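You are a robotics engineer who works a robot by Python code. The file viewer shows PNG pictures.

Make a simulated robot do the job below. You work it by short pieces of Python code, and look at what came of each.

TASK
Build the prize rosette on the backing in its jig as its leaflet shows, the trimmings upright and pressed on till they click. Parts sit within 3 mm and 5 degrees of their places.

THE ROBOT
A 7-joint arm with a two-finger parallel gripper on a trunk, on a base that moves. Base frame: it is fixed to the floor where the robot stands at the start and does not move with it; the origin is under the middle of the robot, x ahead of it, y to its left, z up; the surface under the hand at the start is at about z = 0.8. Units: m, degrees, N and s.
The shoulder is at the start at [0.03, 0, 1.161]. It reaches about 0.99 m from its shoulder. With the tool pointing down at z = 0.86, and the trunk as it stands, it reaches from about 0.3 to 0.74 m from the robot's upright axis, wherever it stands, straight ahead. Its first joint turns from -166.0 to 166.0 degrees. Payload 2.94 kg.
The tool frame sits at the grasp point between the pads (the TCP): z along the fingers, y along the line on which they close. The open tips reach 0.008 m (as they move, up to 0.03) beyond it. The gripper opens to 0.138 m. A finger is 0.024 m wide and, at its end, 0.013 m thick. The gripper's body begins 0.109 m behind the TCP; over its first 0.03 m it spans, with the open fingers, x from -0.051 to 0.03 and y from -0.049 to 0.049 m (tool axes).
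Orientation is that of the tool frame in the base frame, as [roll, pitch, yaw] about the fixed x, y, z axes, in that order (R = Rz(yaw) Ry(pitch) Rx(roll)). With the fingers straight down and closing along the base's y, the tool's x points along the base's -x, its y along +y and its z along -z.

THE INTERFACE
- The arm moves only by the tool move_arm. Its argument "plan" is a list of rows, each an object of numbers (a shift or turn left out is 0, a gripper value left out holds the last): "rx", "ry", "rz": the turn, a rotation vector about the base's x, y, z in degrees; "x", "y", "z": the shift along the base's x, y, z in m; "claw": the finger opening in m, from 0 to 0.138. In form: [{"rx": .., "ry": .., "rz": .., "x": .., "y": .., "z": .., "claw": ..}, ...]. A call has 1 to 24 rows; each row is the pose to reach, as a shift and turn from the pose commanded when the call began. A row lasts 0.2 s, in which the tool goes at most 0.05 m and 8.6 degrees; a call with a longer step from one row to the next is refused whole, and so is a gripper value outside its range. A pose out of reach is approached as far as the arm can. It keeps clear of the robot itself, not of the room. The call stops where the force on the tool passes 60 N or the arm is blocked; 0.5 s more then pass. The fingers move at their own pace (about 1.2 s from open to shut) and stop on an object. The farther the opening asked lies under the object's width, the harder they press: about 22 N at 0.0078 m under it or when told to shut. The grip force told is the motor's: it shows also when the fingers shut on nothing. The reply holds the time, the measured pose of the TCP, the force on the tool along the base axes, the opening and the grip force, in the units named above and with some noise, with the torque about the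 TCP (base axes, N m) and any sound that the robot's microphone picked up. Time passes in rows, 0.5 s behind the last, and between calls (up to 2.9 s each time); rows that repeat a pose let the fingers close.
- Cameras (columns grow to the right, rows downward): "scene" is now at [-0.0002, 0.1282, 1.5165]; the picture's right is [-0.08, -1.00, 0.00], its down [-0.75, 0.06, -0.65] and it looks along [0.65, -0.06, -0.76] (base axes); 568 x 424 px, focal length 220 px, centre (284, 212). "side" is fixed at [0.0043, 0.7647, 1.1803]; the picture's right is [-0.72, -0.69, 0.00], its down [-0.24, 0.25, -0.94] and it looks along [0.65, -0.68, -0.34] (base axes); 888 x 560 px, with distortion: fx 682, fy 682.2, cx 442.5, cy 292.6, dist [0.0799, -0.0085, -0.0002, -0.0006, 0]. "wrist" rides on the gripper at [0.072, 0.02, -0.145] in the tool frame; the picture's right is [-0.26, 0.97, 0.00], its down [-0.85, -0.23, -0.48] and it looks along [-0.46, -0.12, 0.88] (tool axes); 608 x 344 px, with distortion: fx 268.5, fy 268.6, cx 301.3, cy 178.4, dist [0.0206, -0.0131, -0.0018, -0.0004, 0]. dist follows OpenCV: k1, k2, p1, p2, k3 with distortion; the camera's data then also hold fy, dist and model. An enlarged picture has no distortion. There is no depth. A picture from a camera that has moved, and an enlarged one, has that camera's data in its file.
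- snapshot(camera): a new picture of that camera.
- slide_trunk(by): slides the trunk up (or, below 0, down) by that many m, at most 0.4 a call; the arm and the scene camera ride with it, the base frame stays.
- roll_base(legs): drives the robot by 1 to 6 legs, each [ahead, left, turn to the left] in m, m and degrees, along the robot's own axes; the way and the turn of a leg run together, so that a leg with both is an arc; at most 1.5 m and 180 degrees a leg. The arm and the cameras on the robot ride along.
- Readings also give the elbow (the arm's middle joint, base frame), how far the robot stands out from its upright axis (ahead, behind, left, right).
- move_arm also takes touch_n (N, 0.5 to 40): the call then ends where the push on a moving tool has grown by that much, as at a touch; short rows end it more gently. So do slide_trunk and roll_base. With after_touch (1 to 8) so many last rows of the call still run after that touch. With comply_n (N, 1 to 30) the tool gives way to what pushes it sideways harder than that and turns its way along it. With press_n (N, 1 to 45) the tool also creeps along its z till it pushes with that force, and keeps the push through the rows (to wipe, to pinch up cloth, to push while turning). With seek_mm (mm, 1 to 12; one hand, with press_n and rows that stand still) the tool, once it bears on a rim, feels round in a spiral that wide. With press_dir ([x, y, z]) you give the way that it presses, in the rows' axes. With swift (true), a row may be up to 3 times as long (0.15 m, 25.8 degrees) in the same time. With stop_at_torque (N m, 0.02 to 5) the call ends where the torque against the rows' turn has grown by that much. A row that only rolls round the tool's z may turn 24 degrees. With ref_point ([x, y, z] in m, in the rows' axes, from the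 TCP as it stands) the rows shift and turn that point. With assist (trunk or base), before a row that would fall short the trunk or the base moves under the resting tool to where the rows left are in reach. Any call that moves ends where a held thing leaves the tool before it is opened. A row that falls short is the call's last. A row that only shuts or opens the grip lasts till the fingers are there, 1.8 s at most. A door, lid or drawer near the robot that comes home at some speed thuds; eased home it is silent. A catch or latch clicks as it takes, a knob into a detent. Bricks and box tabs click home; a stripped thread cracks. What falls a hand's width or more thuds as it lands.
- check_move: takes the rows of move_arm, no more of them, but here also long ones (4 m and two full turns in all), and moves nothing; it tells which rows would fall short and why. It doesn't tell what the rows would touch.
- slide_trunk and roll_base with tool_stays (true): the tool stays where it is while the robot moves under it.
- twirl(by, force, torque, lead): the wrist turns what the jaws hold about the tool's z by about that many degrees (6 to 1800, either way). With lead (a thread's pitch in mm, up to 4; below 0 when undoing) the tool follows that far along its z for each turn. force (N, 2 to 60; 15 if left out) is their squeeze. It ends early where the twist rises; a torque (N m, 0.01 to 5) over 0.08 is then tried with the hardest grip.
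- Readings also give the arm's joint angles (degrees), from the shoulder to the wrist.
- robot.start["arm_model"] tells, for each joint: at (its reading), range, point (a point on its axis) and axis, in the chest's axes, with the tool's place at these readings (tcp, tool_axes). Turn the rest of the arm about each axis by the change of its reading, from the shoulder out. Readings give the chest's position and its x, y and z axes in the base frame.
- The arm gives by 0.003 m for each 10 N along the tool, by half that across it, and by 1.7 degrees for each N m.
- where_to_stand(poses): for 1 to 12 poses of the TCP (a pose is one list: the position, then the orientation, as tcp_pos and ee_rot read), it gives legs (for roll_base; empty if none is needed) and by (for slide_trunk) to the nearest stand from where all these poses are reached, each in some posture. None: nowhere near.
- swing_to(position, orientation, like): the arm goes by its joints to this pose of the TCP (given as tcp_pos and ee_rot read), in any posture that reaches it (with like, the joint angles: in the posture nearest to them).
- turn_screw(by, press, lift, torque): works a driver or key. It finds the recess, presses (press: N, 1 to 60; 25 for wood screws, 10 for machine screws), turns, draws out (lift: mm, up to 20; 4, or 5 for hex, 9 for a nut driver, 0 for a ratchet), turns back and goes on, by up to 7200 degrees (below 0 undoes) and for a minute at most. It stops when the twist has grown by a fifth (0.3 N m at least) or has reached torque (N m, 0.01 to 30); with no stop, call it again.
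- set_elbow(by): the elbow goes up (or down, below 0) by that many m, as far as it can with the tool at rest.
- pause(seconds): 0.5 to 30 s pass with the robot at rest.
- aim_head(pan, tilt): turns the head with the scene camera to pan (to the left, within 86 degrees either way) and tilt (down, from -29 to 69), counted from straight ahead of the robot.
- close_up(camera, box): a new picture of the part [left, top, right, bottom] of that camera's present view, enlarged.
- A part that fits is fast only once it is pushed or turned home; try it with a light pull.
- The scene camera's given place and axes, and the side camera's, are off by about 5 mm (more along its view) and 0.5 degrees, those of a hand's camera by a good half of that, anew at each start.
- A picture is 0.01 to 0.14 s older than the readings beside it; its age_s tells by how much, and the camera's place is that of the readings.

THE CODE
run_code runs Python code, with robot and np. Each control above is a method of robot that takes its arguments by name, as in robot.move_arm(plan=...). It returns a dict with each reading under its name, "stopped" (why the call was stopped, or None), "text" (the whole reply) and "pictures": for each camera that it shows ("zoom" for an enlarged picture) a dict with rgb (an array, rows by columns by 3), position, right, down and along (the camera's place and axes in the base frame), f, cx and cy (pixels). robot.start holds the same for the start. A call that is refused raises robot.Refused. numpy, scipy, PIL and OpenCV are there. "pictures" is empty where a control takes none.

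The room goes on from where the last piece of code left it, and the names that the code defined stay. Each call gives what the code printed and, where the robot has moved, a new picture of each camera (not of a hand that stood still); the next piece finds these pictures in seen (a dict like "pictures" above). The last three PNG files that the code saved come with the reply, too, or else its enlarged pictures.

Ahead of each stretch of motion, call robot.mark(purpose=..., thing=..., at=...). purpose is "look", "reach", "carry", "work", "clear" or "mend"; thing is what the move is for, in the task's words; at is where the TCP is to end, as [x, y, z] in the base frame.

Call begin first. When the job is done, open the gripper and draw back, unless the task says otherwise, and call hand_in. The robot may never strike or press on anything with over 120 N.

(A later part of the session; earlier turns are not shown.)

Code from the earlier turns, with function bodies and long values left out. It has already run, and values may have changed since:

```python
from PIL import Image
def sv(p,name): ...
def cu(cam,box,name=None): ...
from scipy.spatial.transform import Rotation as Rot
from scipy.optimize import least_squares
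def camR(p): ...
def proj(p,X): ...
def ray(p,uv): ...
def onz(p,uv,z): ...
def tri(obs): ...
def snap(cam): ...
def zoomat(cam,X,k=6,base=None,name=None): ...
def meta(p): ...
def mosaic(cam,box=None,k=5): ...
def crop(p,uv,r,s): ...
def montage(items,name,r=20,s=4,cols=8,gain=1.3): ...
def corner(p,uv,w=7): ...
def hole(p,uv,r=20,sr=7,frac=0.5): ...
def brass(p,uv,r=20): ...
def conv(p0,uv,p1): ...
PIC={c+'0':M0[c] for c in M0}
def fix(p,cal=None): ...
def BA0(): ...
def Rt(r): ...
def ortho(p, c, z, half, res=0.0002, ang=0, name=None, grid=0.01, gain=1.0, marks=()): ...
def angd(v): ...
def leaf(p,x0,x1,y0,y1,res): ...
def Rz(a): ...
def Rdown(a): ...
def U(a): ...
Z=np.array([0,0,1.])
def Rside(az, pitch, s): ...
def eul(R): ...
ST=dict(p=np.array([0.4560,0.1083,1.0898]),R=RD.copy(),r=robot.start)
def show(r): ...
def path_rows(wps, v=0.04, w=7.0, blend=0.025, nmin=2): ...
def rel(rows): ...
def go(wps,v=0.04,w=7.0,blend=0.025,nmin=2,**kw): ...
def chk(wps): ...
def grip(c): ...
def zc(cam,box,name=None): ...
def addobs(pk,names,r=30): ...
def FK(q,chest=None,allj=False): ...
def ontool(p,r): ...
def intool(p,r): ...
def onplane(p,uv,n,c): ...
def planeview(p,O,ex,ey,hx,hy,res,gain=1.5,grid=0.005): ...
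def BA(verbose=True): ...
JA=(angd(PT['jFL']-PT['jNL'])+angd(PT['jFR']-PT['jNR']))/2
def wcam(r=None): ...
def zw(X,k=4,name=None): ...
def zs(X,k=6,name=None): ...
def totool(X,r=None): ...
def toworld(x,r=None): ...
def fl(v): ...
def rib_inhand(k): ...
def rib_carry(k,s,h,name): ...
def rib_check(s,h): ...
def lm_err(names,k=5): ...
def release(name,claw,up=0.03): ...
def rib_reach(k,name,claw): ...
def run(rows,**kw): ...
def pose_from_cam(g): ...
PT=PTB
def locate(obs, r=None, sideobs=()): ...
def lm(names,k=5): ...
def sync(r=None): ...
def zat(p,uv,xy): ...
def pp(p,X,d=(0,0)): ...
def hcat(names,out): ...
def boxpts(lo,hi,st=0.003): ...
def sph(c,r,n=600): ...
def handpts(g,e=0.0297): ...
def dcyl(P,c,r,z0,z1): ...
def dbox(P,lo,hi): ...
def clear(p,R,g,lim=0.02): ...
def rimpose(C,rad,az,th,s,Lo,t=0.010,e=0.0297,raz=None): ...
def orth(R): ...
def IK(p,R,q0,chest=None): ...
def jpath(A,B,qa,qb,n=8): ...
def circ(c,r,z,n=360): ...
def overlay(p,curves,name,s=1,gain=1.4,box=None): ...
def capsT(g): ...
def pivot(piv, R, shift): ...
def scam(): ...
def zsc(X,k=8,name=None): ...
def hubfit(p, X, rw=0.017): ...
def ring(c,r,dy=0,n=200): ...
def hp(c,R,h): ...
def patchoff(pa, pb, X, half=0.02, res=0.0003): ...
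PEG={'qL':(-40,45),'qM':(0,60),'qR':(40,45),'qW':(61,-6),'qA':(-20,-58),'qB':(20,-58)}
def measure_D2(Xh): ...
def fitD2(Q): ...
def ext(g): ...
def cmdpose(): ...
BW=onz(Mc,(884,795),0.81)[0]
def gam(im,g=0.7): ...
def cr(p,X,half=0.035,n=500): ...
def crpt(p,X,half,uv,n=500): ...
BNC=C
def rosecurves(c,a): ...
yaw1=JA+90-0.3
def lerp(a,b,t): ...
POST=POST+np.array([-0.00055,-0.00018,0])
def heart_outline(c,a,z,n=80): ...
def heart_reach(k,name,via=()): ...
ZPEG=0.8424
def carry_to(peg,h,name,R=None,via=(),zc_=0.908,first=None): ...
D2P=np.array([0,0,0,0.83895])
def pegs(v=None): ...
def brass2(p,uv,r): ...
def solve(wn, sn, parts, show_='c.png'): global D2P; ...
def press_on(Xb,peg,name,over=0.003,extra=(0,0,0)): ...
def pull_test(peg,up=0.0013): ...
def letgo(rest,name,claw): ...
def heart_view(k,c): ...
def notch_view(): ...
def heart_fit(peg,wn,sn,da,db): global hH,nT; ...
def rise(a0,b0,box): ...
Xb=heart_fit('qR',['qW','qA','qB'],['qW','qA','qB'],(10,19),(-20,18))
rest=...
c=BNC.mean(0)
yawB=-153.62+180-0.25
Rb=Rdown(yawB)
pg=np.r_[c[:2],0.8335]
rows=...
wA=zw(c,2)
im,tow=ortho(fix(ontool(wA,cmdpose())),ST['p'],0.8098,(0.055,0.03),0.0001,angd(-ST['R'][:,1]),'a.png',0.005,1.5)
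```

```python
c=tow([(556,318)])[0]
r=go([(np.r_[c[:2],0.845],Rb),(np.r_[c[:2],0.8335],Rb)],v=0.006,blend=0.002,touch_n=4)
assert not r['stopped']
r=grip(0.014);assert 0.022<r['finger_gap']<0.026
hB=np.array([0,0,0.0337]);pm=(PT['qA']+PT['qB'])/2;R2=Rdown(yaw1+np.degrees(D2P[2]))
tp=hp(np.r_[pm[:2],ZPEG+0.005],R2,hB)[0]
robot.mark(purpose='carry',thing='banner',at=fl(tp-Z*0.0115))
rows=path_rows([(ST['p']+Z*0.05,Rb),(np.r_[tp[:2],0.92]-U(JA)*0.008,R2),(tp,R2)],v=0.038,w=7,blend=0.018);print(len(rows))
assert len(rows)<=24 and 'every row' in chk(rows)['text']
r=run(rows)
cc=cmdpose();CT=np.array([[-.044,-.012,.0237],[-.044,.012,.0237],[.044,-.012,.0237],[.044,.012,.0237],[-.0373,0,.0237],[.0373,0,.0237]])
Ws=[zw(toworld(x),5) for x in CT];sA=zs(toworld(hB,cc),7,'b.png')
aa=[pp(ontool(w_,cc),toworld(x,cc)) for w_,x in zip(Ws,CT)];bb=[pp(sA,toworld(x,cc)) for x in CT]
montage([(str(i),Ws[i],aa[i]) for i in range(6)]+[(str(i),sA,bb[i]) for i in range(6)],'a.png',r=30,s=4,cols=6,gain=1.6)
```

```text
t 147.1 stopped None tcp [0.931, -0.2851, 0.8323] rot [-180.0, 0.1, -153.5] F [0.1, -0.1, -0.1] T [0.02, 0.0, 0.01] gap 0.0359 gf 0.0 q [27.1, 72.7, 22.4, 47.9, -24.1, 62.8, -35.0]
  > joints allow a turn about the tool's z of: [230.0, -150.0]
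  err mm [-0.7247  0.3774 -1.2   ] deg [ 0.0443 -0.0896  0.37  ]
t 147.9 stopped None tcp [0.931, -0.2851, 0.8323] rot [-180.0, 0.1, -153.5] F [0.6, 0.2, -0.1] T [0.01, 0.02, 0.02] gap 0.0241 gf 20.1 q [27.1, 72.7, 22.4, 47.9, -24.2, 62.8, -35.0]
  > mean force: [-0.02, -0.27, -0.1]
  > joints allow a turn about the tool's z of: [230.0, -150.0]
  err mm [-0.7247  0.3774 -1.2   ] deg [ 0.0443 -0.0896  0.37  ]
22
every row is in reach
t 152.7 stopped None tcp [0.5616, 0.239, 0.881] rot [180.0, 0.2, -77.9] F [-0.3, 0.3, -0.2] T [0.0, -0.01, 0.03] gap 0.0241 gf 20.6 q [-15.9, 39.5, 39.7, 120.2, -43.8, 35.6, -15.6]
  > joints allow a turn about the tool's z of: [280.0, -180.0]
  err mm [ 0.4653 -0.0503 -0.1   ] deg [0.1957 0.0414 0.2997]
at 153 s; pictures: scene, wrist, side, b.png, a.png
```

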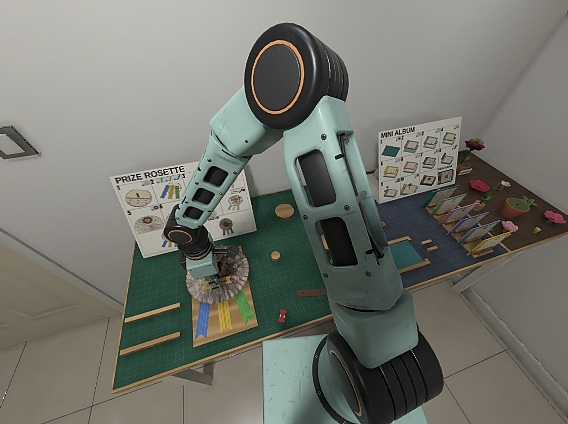

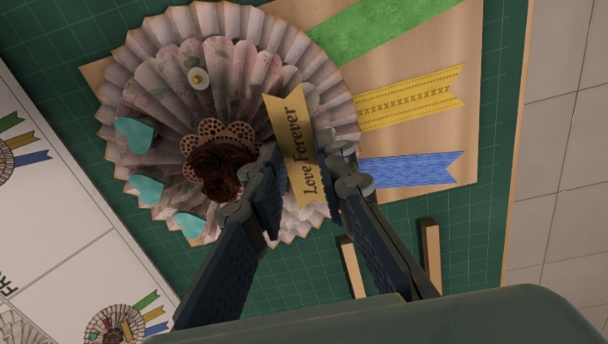

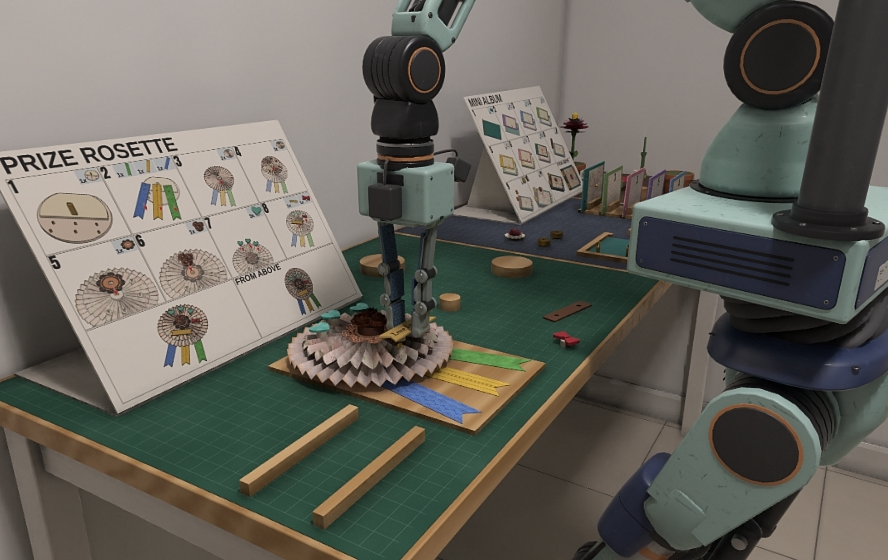

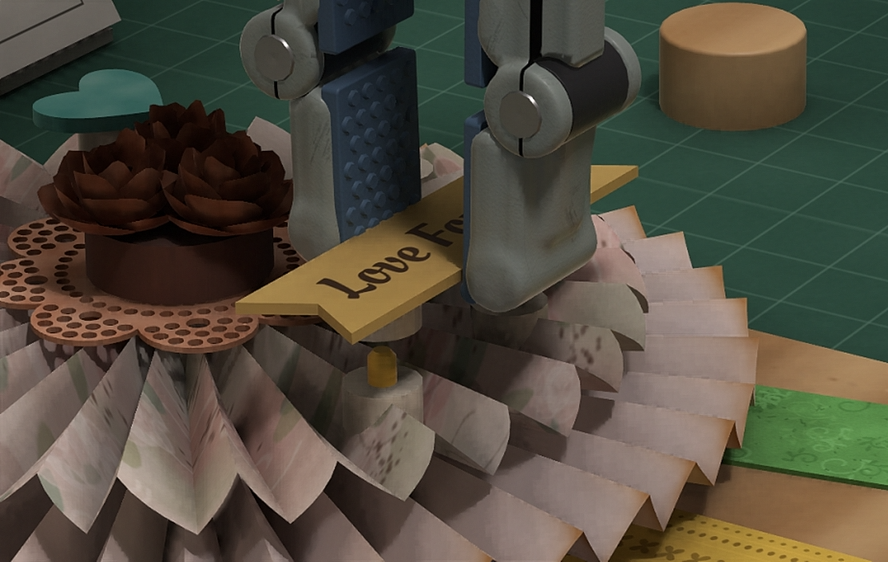

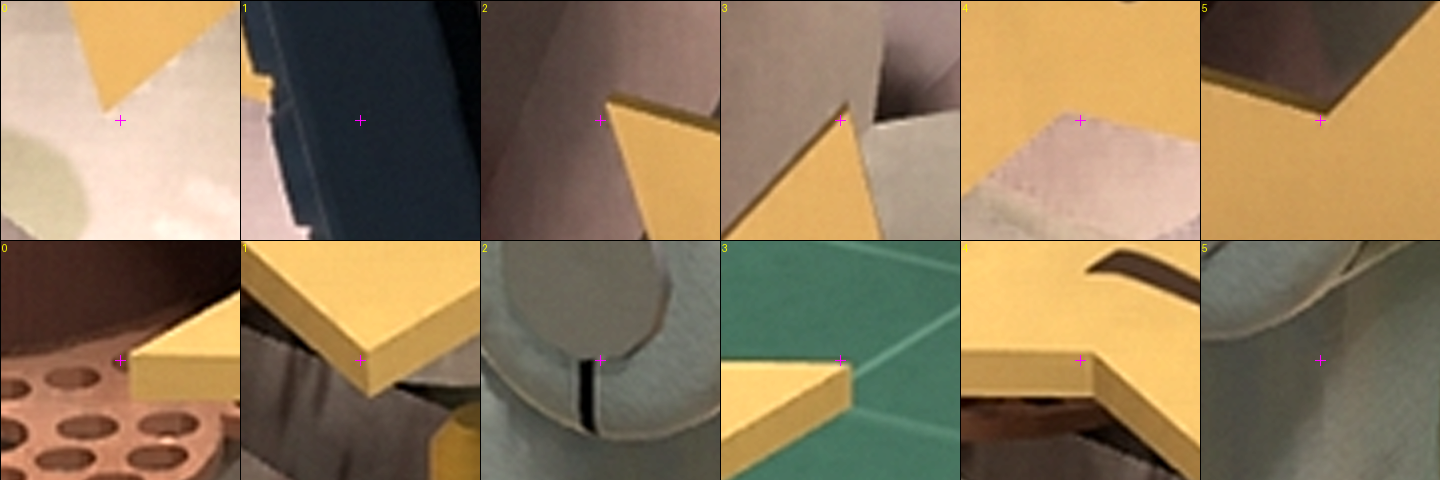

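```python
def d2pt(m,v=None):
    v=D2P if v is None else v;a=JA+np.degrees(v[2]);return np.array([POST[0]+v[0],POST[1]+v[1],v[3]])+U(a)*m[1]/1000-U(a+90)*m[0]/1000+Z*m[2]/1000
DM={}
for k in ['qL','qM','qR']:
    DM[k+'n']=(PEG[k][0],PEG[k][1]+8.5,8.05);DM[k+'t']=(PEG[k][0],PEG[k][1]-11.3,8.05)
for k in PEG: DM[k]=PEG[k]+(0,)
fw={k:zw(d2pt(DM[k]),5) for k in ['qLn','qMn','qMt','qRn','qRt','qW']};fs={k:zs(d2pt(DM[k]),8) for k in ['qLn','qLt','qMn','qMt','qRn','qA']}
uw={k:pp(ontool(p,cc),d2pt(DM[k])) for k,p in fw.items()};us={k:pp(p,d2pt(DM[k])) for k,p in fs.items()}
uw['qW']=brass2(fw['qW'],uw['qW'],45);us['qA']=brass2(fs['qA'],us['qA'],27)
montage([(k,fw[k],uw[k]) for k in fw]+[(k,fs[k],us[k]) for k in fs],'a.png',r=30,s=4,cols=6,gain=1.6)
```

```text
at 153 s; pictures: a.png
```

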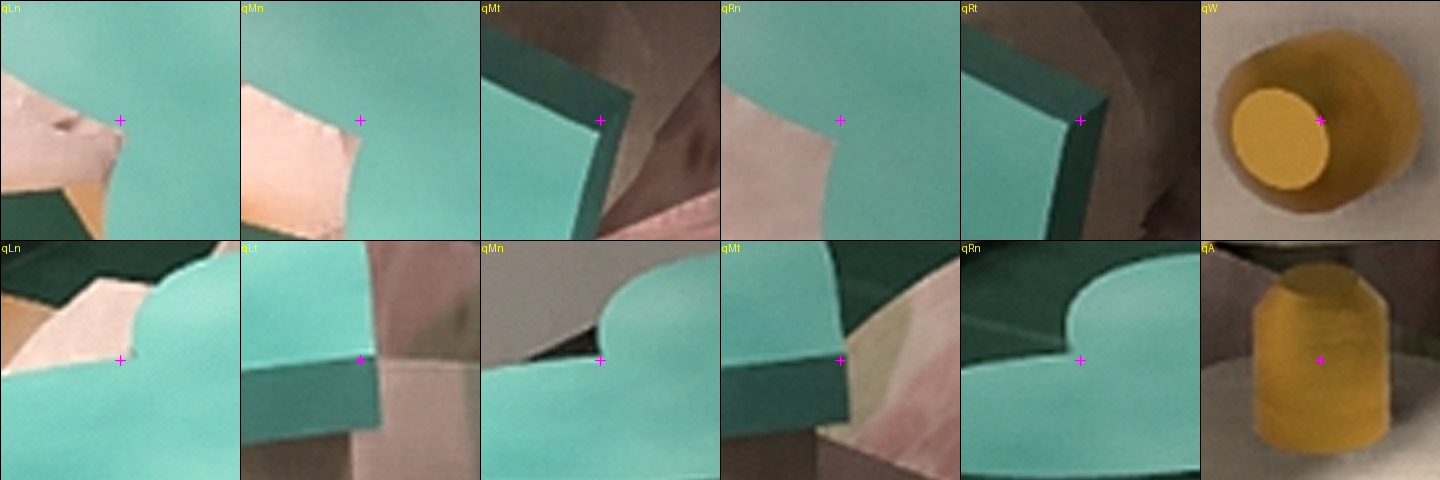

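```python
def solve2(ow,os_,pw,ps):
    # ow/os_: (model pt on disc, picture, uv, sigma); pw/ps: (nominal tool pt on part, picture, uv)
    global D2P
    c=cmdpose();prior=D2P.copy();c0=np.array([0,0,0.0237])
    mk=lambda d:{'tcp_pos':c['tcp_pos']+d[:3],'ee_rot':eul(Rot.from_rotvec(d[3:6]).as_matrix()@Rz(0.3)@ST['R'])}
    part=lambda x,m:toworld(c0+x[10:13]+Rot.from_rotvec(x[13:16]).apply(np.array(m)-c0),mk(x))
    def f(x):
        q=mk(x);e=list(x[:6]/np.array([.001]*3+[.002]*3))+list((x[6:10]-prior)/[.0005,.0005,.008,.0001])+list(x[10:16]/[.002,.0005,.002,.01,.01,.01])
        for m,p,uv,s in ow: e+=list((pp(ontool(p,q),d2pt(m,x[6:10]))-uv)/s)
        for m,p,uv,s in os_: e+=list((pp(p,d2pt(m,x[6:10]))-uv)/s)
        for m,p,uv in pw: e+=list((pp(ontool(p,q),part(x,m))-uv)/1.2)
        for m,p,uv in ps: e+=list((pp(p,part(x,m))-uv)/0.8)
        return e
    s=least_squares(f,np.r_[np.zeros(6),D2P,np.zeros(6)],x_scale=.001);x=s.x;D2P=x[6:10];PT.update(pegs())
    print('tool-cmd',x[:3]*1000,np.degrees(x[3:6]),'D2',x[6:8]*1000,round(np.degrees(x[8]),2),'part',x[10:13]*1000,np.degrees(x[13:]),'maxres',np.abs(s.fun).max().round(2))
    return mk(x),lambda m:part(x,m)
dw={'qLn':(4,13),'qMn':(0,18),'qMt':(0,13),'qRn':(-4,22),'qRt':(-13,3),'qW':(0,0)};ds={'qLn':(16,-4),'qLt':(15,-6),'qMn':(2,-6),'qMt':(4,-8),'qRn':(-10,-7),'qA':(1,0)}
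q,part=solve2([(DM[k],fw[k],uw[k]+np.array(d)/4,0.9 if k=='qW' else 3) for k,d in dw.items()],[(DM[k],fs[k],us[k]+np.array(d)/4,0.7 if k=='qA' else 3) for k,d in ds.items()],
 [(CT[i],Ws[i],aa[i]+np.array(d)/4) for i,d in {0:(-15,-7),2:(6,-18),3:(8,-10),4:(-14,-10),5:(6,-4)}.items()],[(CT[i],sA,bb[i]+np.array(d)/4) for i,d in {0:(9,-6),1:(8,-9),3:(11,4),4:(12,-8)}.items()])
SA,SB=part((-.02,0,.0337)),part((.02,0,.0337));print((SA-PT['qA'])*1000,(SB-PT['qB'])*1000,angd(SA-SB)-angd(PT['qA']-PT['qB']))
overlay(fix(sA),[circ(SA,.0075,SA[2]),circ(PT['qA'],.007,.836),circ(PT['qB'],.007,.836),circ(PT['qW'],.007,.836)],'b.png',2.5,1.6,box=(550,300,1650,1150))
```

```text
tool-cmd [ 0.2719 -0.8416 -0.0788] [ 0.0292  0.0868 -0.0246] D2 [ 1.7014 -0.3981] 0.08 part [ 0.2251 -0.1123  0.2796] [-0.1322 -0.2215  0.4634] maxres 1.64
[0.4793 0.1501 8.0721] [-0.1985  0.0052  7.8856] -0.9927611469708921
at 153 s; pictures: b.png
```

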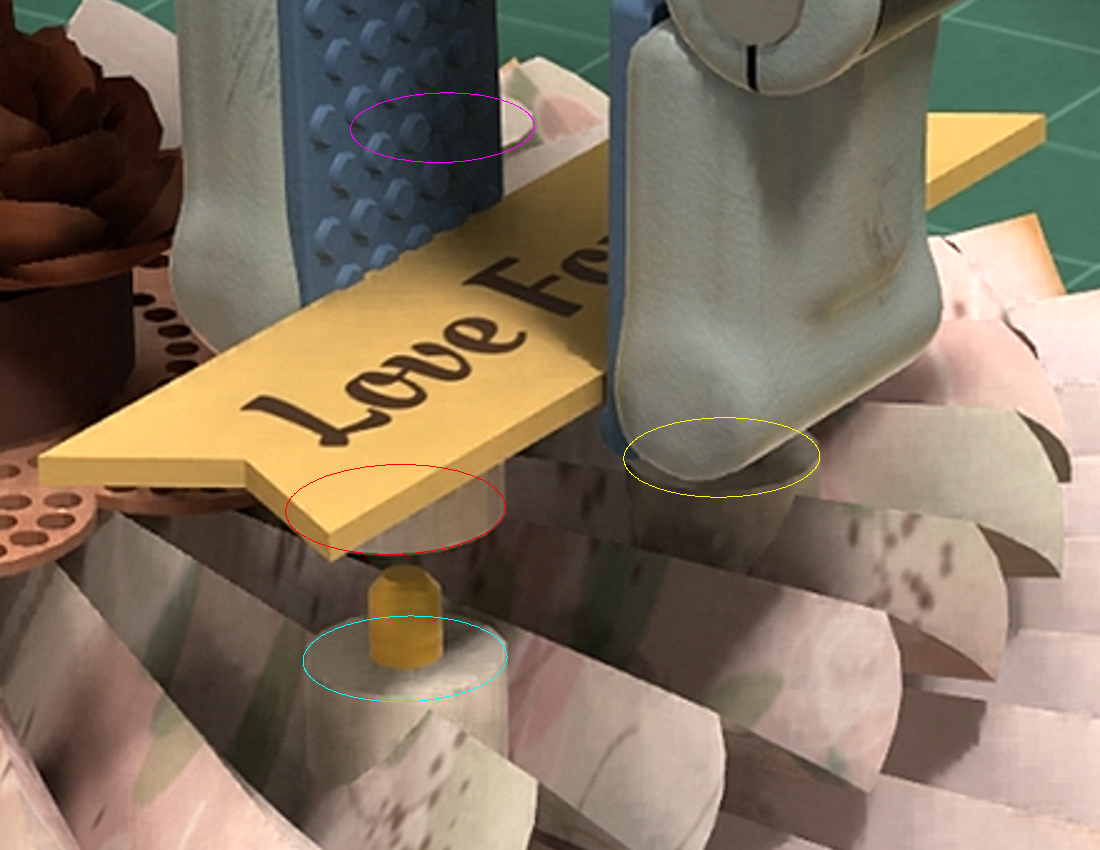

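```python
def press_on(Xb,peg,name,over=0.003,turn=0):
    d=np.r_[(peg-Xb)[:2],0];depth=Xb[2]-0.836;R=Rz(turn)@ST['R'];seat=ST['p']+d-Z*depth
    robot.mark(purpose='work',thing=name,at=fl(seat))
    r=go([(ST['p']+d-Z*0.002,R),(seat-Z*over,R)],v=0.0025,blend=0.0005,touch_n=16);return seat
pm=(PT['qA']+PT['qB'])/2
seat=press_on((SA+SB)/2,pm,'banner',over=0.004,turn=0.9)
a0=zs(pm,8,'b.png')
if 'snap' in ST['r']['text']:
    rest=pull_test(pm,0.002);b0=zs(pm,8)
    print('rise banner',rise(a0,b0,(300,150,600,300)),'disc',rise(a0,b0,(400,380,700,500)))
```

```text
t 154.7 stopped None tcp [0.5608, 0.2391, 0.8696] rot [-179.5, -0.1, -77.1] F [-1.1, -0.8, 10.4] T [-0.1, -0.07, -0.03] gap 0.0241 gf 20.7 q [-17.7, 40.6, 37.8, 120.2, -45.7, 34.2, -14.5]
  > joints allow a turn about the tool's z of: [280.0, -180.0]
  > heard: snap
  err mm [-0.1943  0.1273  3.5415] deg [ 0.0133 -0.5097  0.2001]
t 155.7 stopped None tcp [0.5622, 0.2394, 0.8721] rot [-180.0, 0.0, -77.1] F [-1.6, -0.4, -0.7] T [-0.02, 0.06, 0.02] gap 0.0241 gf 20.6 q [-17.1, 40.5, 38.4, 120.1, -45.1, 34.6, -15.3]
  > joints allow a turn about the tool's z of: [280.0, -170.0]
  err mm [1.2057 0.4273 0.6095] deg [ 0.     -0.      0.1997]
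rise banner 8.12 disc 9.47
at 156 s; pictures: scene, wrist, side, b.png, a.png
```

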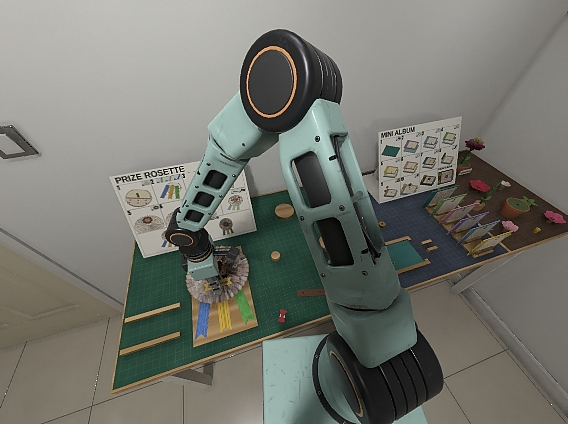

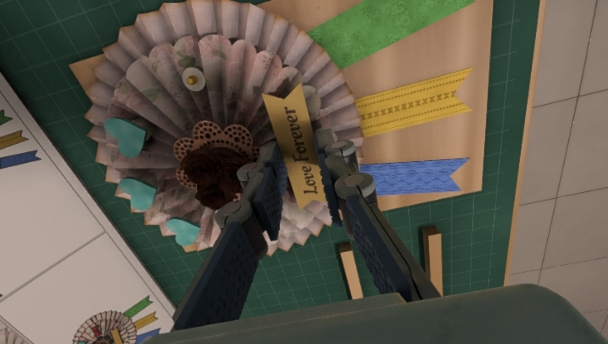

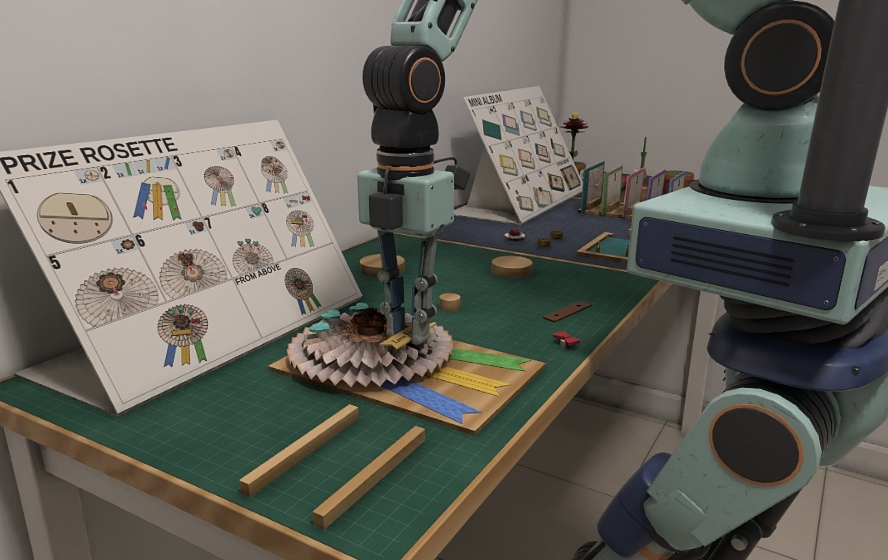

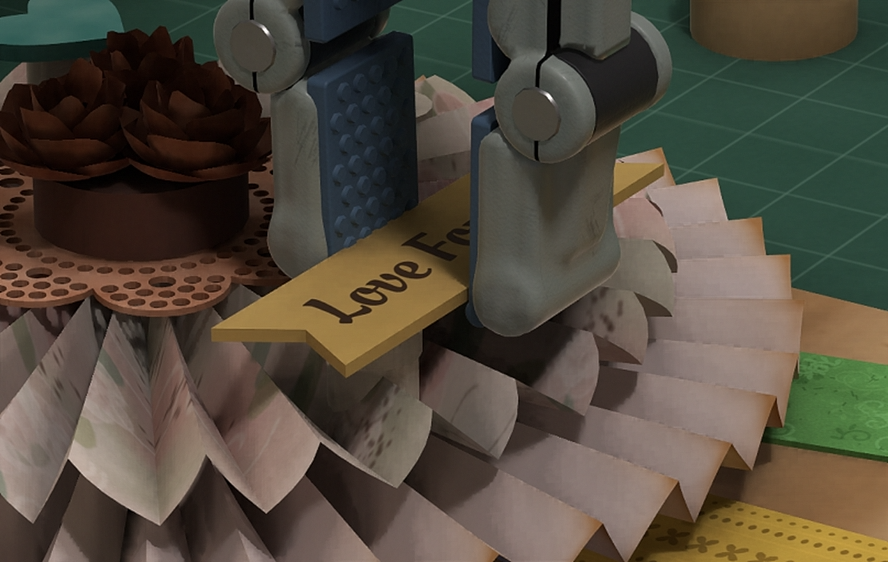

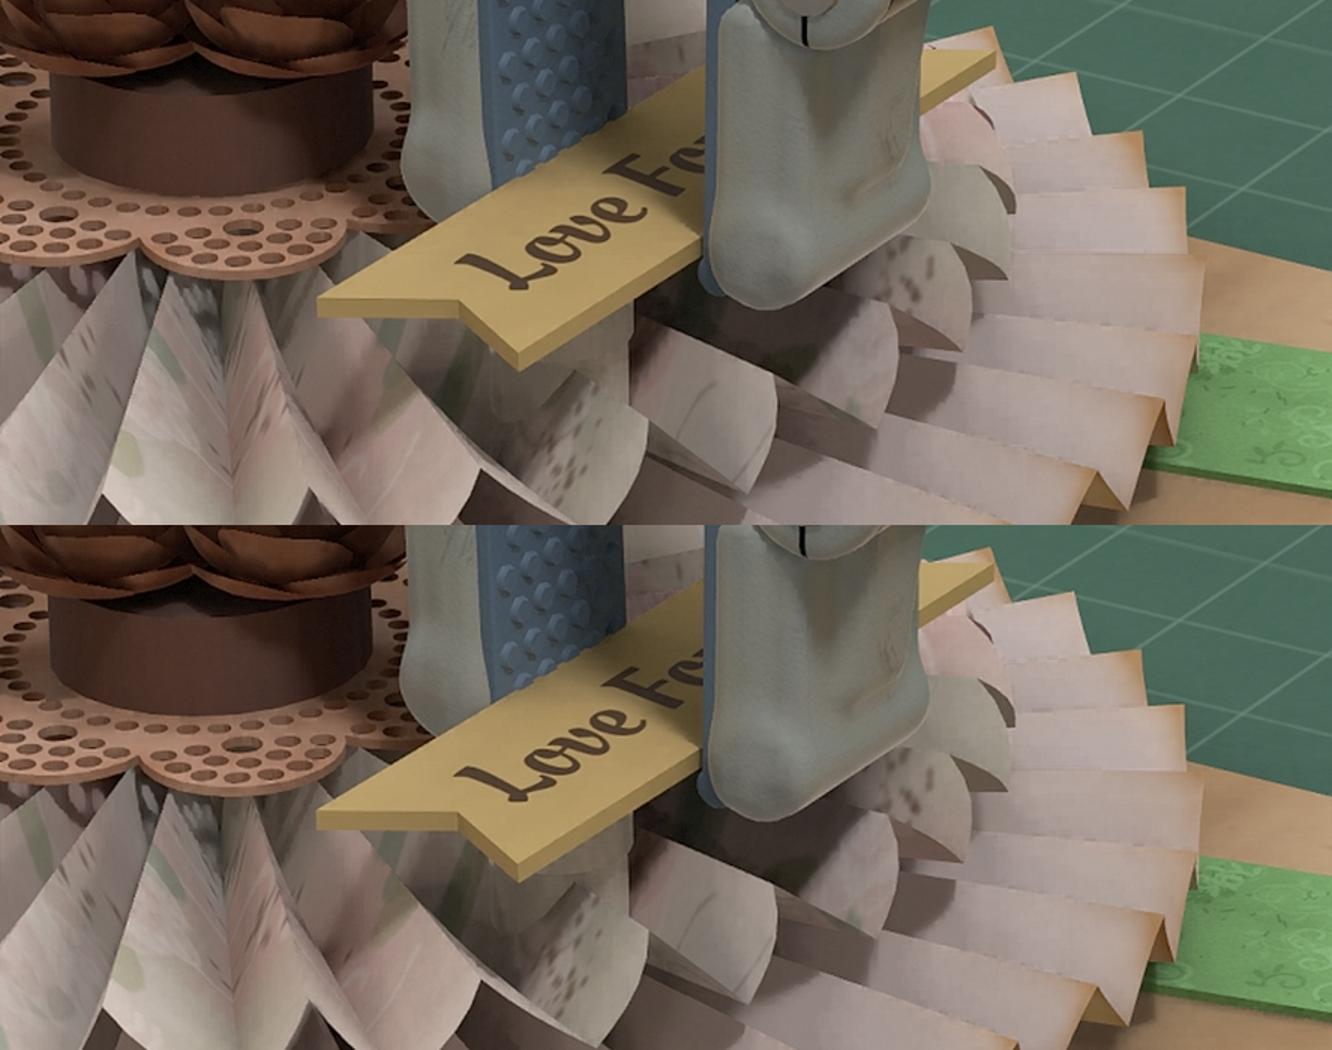

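```python
letgo(rest+Z*0.0004,'banner',0.030)
r=go([(ST['p']+Z*0.055,ST['R'])],v=0.025)
_,tow=ortho(fix(PIC['wrist0']),BW,0.8115,0.04,0.00015,JA);cB=tow([(797-535,263)])[0];print(cB)
pg=np.r_[cB[:2],0.834];Rw=Rdown(75-0.3)
robot.mark(purpose='reach',thing='bow',at=fl(pg))
r0=r;r=robot.roll_base(legs=[[-0.15,0,0]]);ST['r']=r;print(r['text'])
ST['p']=ST['p']+np.r_[(np.array(r['tcp_pos'])-r0['tcp_pos'])[:2],0];ST['R']=Rz(r['ee_rot'][2]-r0['ee_rot'][2])@ST['R']
rows=path_rows([(np.r_[pg[:2],0.895],Rw,0.046),(pg+Z*0.02,Rw)],v=0.036,w=7,blend=0.02);print(len(rows))
assert not r['stopped'] and 'every row' in chk(rows)['text']
r=run(rows)
wA=zw(cB,3);im,tow=ortho(fix(ontool(wA,cmdpose())),ST['p'],0.8115,0.03,0.000075,angd(-ST['R'][:,0]),'a.png',0.005,1.6);zs(cB,8,'b.png');
```

```text
t 156.5 stopped None tcp [0.5619, 0.2392, 0.8689] rot [-180.0, 0.0, -77.1] F [0.6, 0.8, 0.2] T [0.02, 0.05, -0.01] gap 0.0299 gf 0.0 q [-17.2, 40.7, 38.1, 120.1, -45.3, 34.4, -15.1]
  > joints allow a turn about the tool's z of: [280.0, -170.0]
  err mm [ 0.9057  0.2273 -0.9905] deg [ 0.     -0.      0.1997]
t 157.8 stopped None tcp [0.5613, 0.2392, 0.9257] rot [-179.9, 0.0, -77.1] F [-0.1, 0.0, 0.0] T [-0.01, -0.01, -0.02] gap 0.0299 gf 0.0 q [-11.7, 34.3, 45.1, 119.9, -37.8, 40.7, -21.1]
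  > joints allow a turn about the tool's z of: [280.0, -170.0]
  err mm [0.3057 0.2273 0.8095] deg [ 0.0222 -0.0975  0.1997]
[0.4611 0.0446 0.8115]
time: 159.0
tcp_pos: [0.4082, 0.2396, 0.9255]
ee_rot: [-179.7, 0.0, -77.1]
force: [-0.7, 0.0, 1.2]
torque: [-0.01, -0.13, 0.0]
finger_gap: 0.0299
gripper_force: 0.0
joint angles: [-11.9, 34.3, 45.0, 120.0, -37.9, 40.6, -21.0]
elbow: [0.3563, -0.007, 1.4431]
trunk travel left (down, up): [-0.381, 0.073]
robot x, y, heading: [0.1109, -0.0741, -0.2]
stands out: [0.352, 0.283, 0.366, 0.283]
chest position: [0.109, -0.074, 1.1617]
chest axes: [[1.0, 0.0, 0.0019], [0.0, 1.0, 0.0], [-0.0019, 0.0, 1.0]]
head pan, tilt: [-4.8, 49.1]
10
every row is in reach
t 161.4 stopped None tcp [0.4639, 0.0443, 0.853] rot [-179.8, -0.1, -105.3] F [0.4, -0.1, 0.7] T [0.01, 0.03, -0.02] gap 0.0458 gf 0.1 q [3.0, 33.8, 25.5, 133.0, -42.6, 20.9, -15.5]
  > joints allow a turn about the tool's z of: [290.0, -180.0]
  err mm [ 2.7601 -0.266  -1.    ] deg [-0.1492 -0.1665  0.0002]
at 161 s; pictures: scene, wrist, side, a.png, b.png
```

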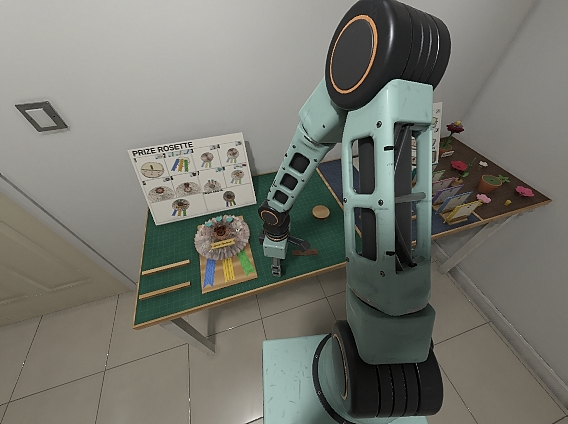

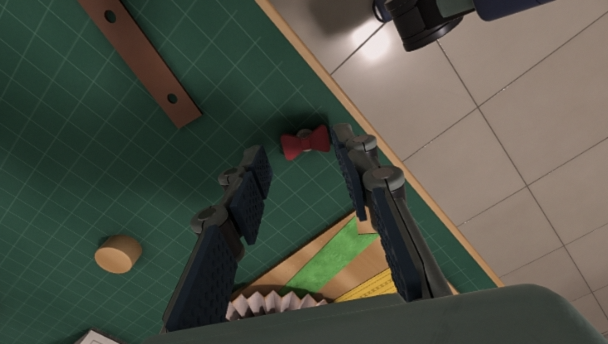

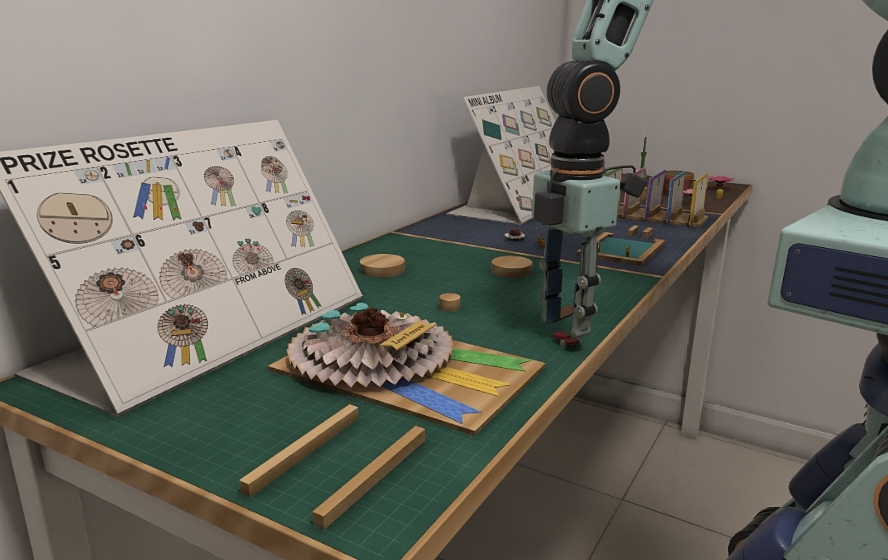

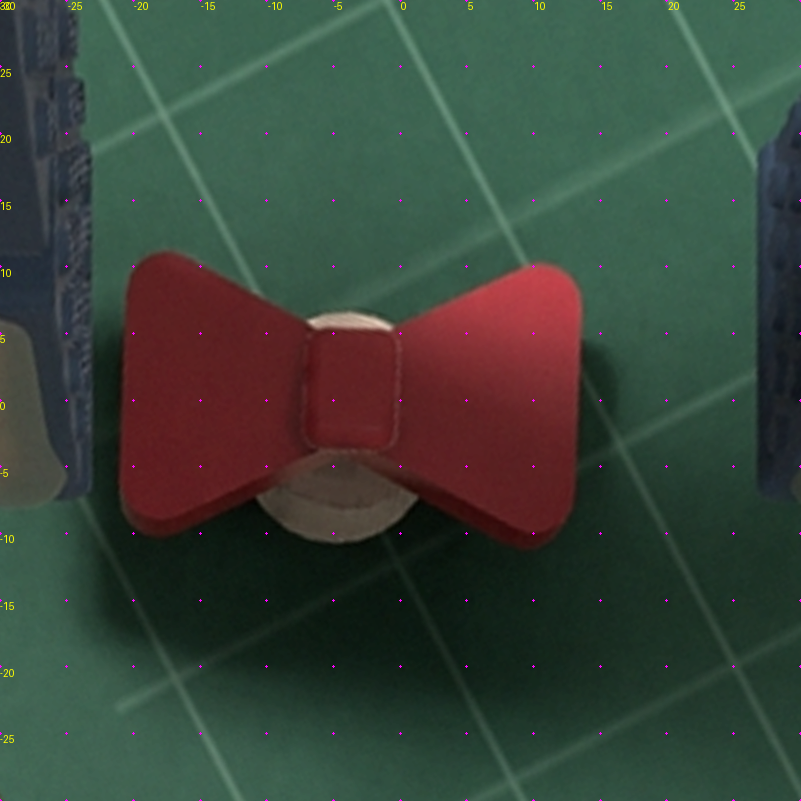

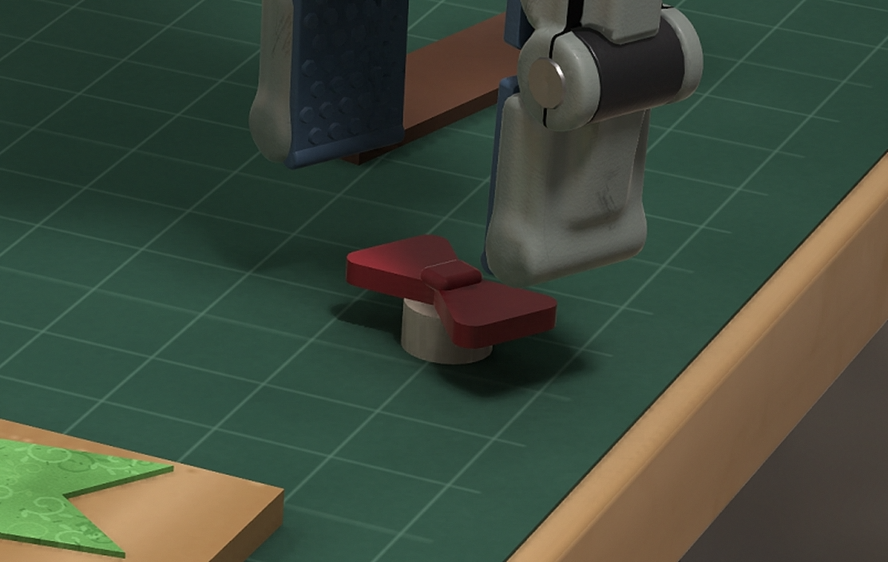

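```python
c=tow([(351,393)])[0];Rw=Rdown(74.7-1.8)
r=go([(np.r_[c[:2],0.847],Rw),(np.r_[c[:2],0.8345],Rw)],v=0.006,blend=0.002,touch_n=4)
assert not r['stopped']
r=grip(0.024);assert 0.031<r['finger_gap']<0.037
ST['p']=ST['p']+[0.003,-0.001,0]
hW=np.array([0,0,0.0342]);R3=Rdown(JA-0.1)
r=carry_to(PT['qW'],hW,'bow',R=R3,zc_=0.905)
cc=cmdpose();wA=zw(toworld([0,0,0.022]),4);sA=zs(toworld(hW,cc),8,'b.png');cA=zsc(toworld(hW,cc),8,'c.png')
im,tow=ortho(fix(ontool(wA,cc)),ST['p'],ST['p'][2]-0.0222,0.025,0.00006,angd(-ST['R'][:,0]),'a.png',0.005,1.8)
```

```text
t 162.9 stopped None tcp [0.461, 0.0455, 0.8348] rot [-179.7, 0.0, -106.9] F [-0.7, -0.7, -0.1] T [0.04, 0.0, -0.01] gap 0.0458 gf 0.0 q [-1.7, 36.1, 20.7, 133.2, -45.2, 17.3, -10.7]
  > joints allow a turn about the tool's z of: [290.0, -190.0]
  err mm [ 3.2663 -0.5421  0.3   ] deg [-0.0877 -0.2869  0.2   ]
t 163.9 stopped None tcp [0.461, 0.0455, 0.8349] rot [-179.7, 0.0, -106.9] F [0.7, 0.0, -1.1] T [0.03, 0.03, 0.01] gap 0.0343 gf 19.8 q [-1.7, 36.0, 20.7, 133.2, -45.1, 17.3, -10.7]
  > mean force: [0.07, -0.01, -0.18]
  > joints allow a turn about the tool's z of: [290.0, -190.0]
  err mm [ 3.2663 -0.5421  0.4   ] deg [-0.0877 -0.2869  0.2   ]
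every row is in reach
13
t 166.9 stopped None tcp [0.6248, 0.1925, 0.8809] rot [-179.6, 0.3, -167.2] F [-0.1, -0.4, -0.3] T [-0.01, 0.0, 0.0] gap 0.0343 gf 18.9 q [-15.7, 48.3, 19.1, 89.9, -20.8, 45.1, 30.9]
  > joints allow a turn about the tool's z of: [190.0, -230.0]
  err mm [-0.5993  2.6976  0.3   ] deg [-0.3248 -0.3801  0.3725]
at 167 s; pictures: scene, wrist, side, b.png, c.png, a.png
```

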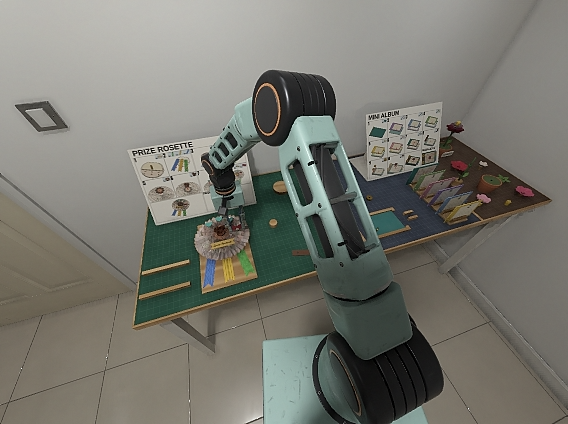

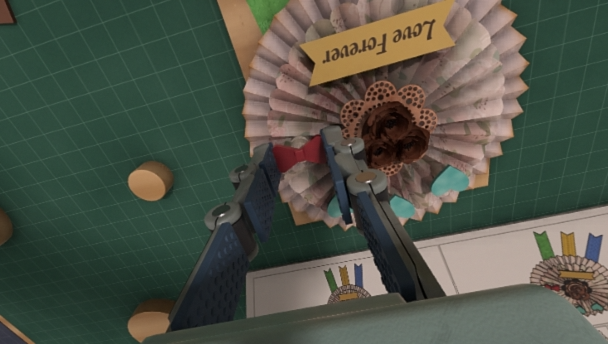

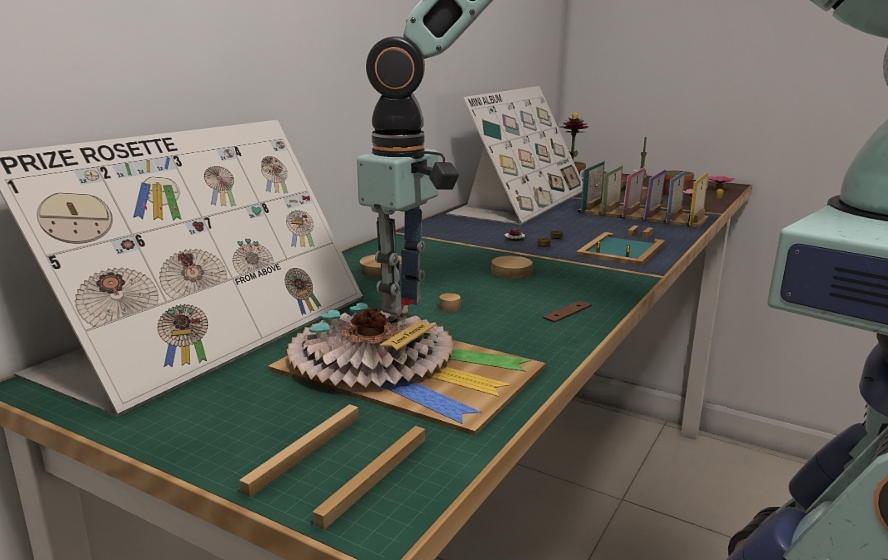

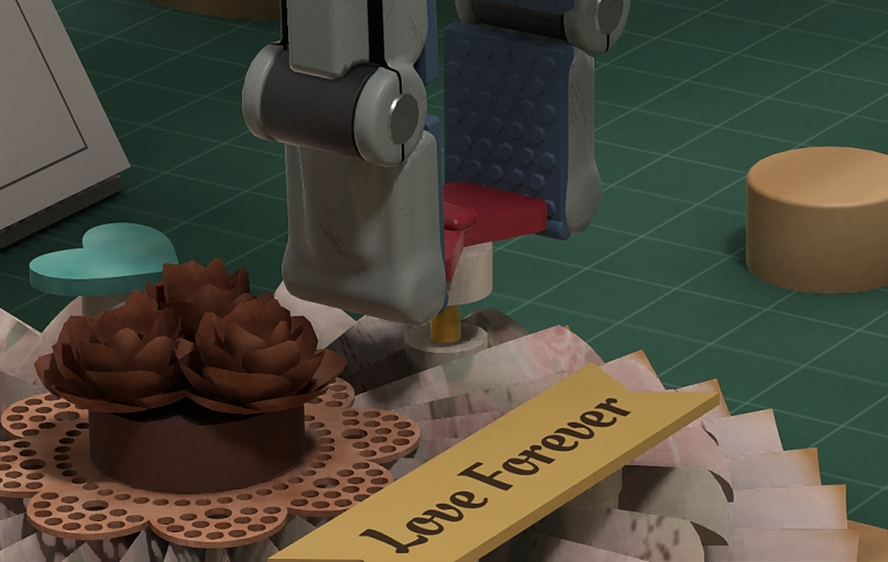

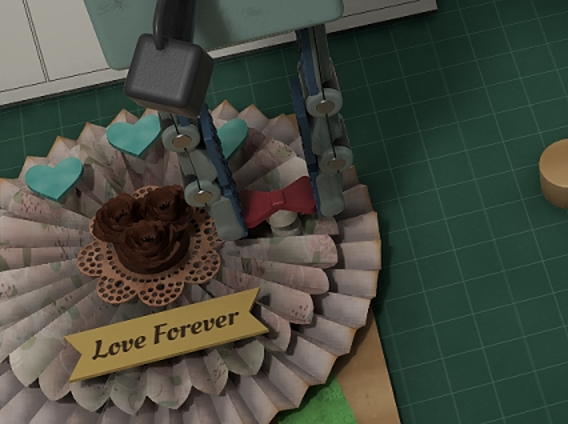

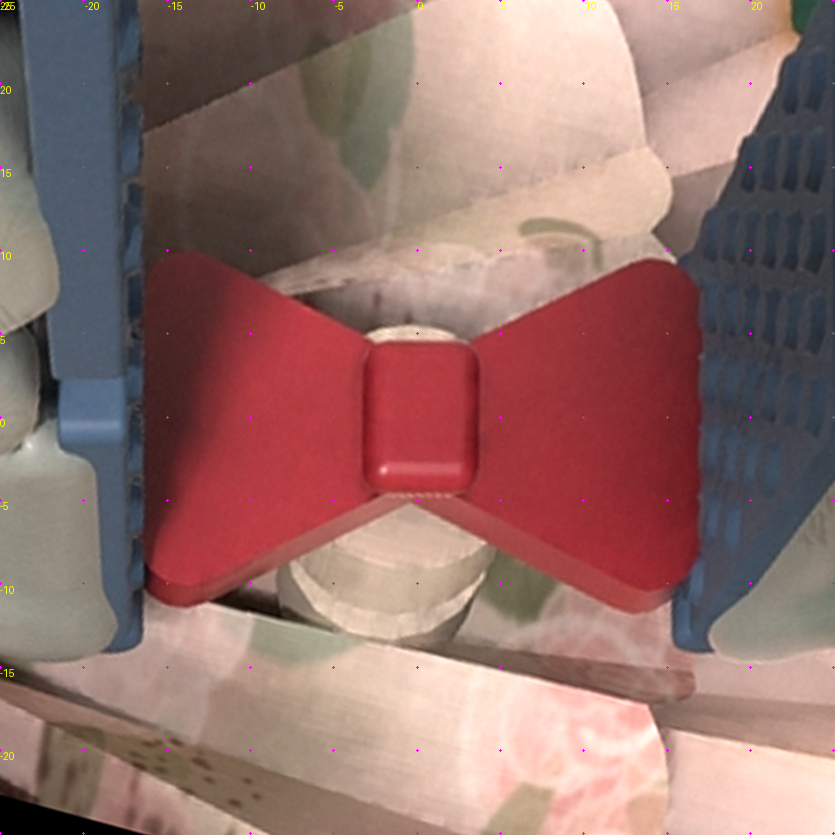

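```python
Xs=PT['qW']+Z*0.004
sB=zs(Xs,8); wB=zw(Xs,4); cB=zsc(Xs,6)
Image.fromarray(gam(sB['rgb'])).resize((1332,840),Image.BICUBIC).save('a.png')
Image.fromarray(gam(wB['rgb'])).resize((1520,860),Image.BICUBIC).save('b.png')
Image.fromarray(gam(cB['rgb'])).resize((1136,848),Image.BICUBIC).save('c.png')
print(toworld(hW,cmdpose()), PT['qW'])
```

```text
[0.6254 0.1898 0.8464] [0.6254 0.1898 0.8391]
at 167 s; pictures: a.png, b.png, c.png
```

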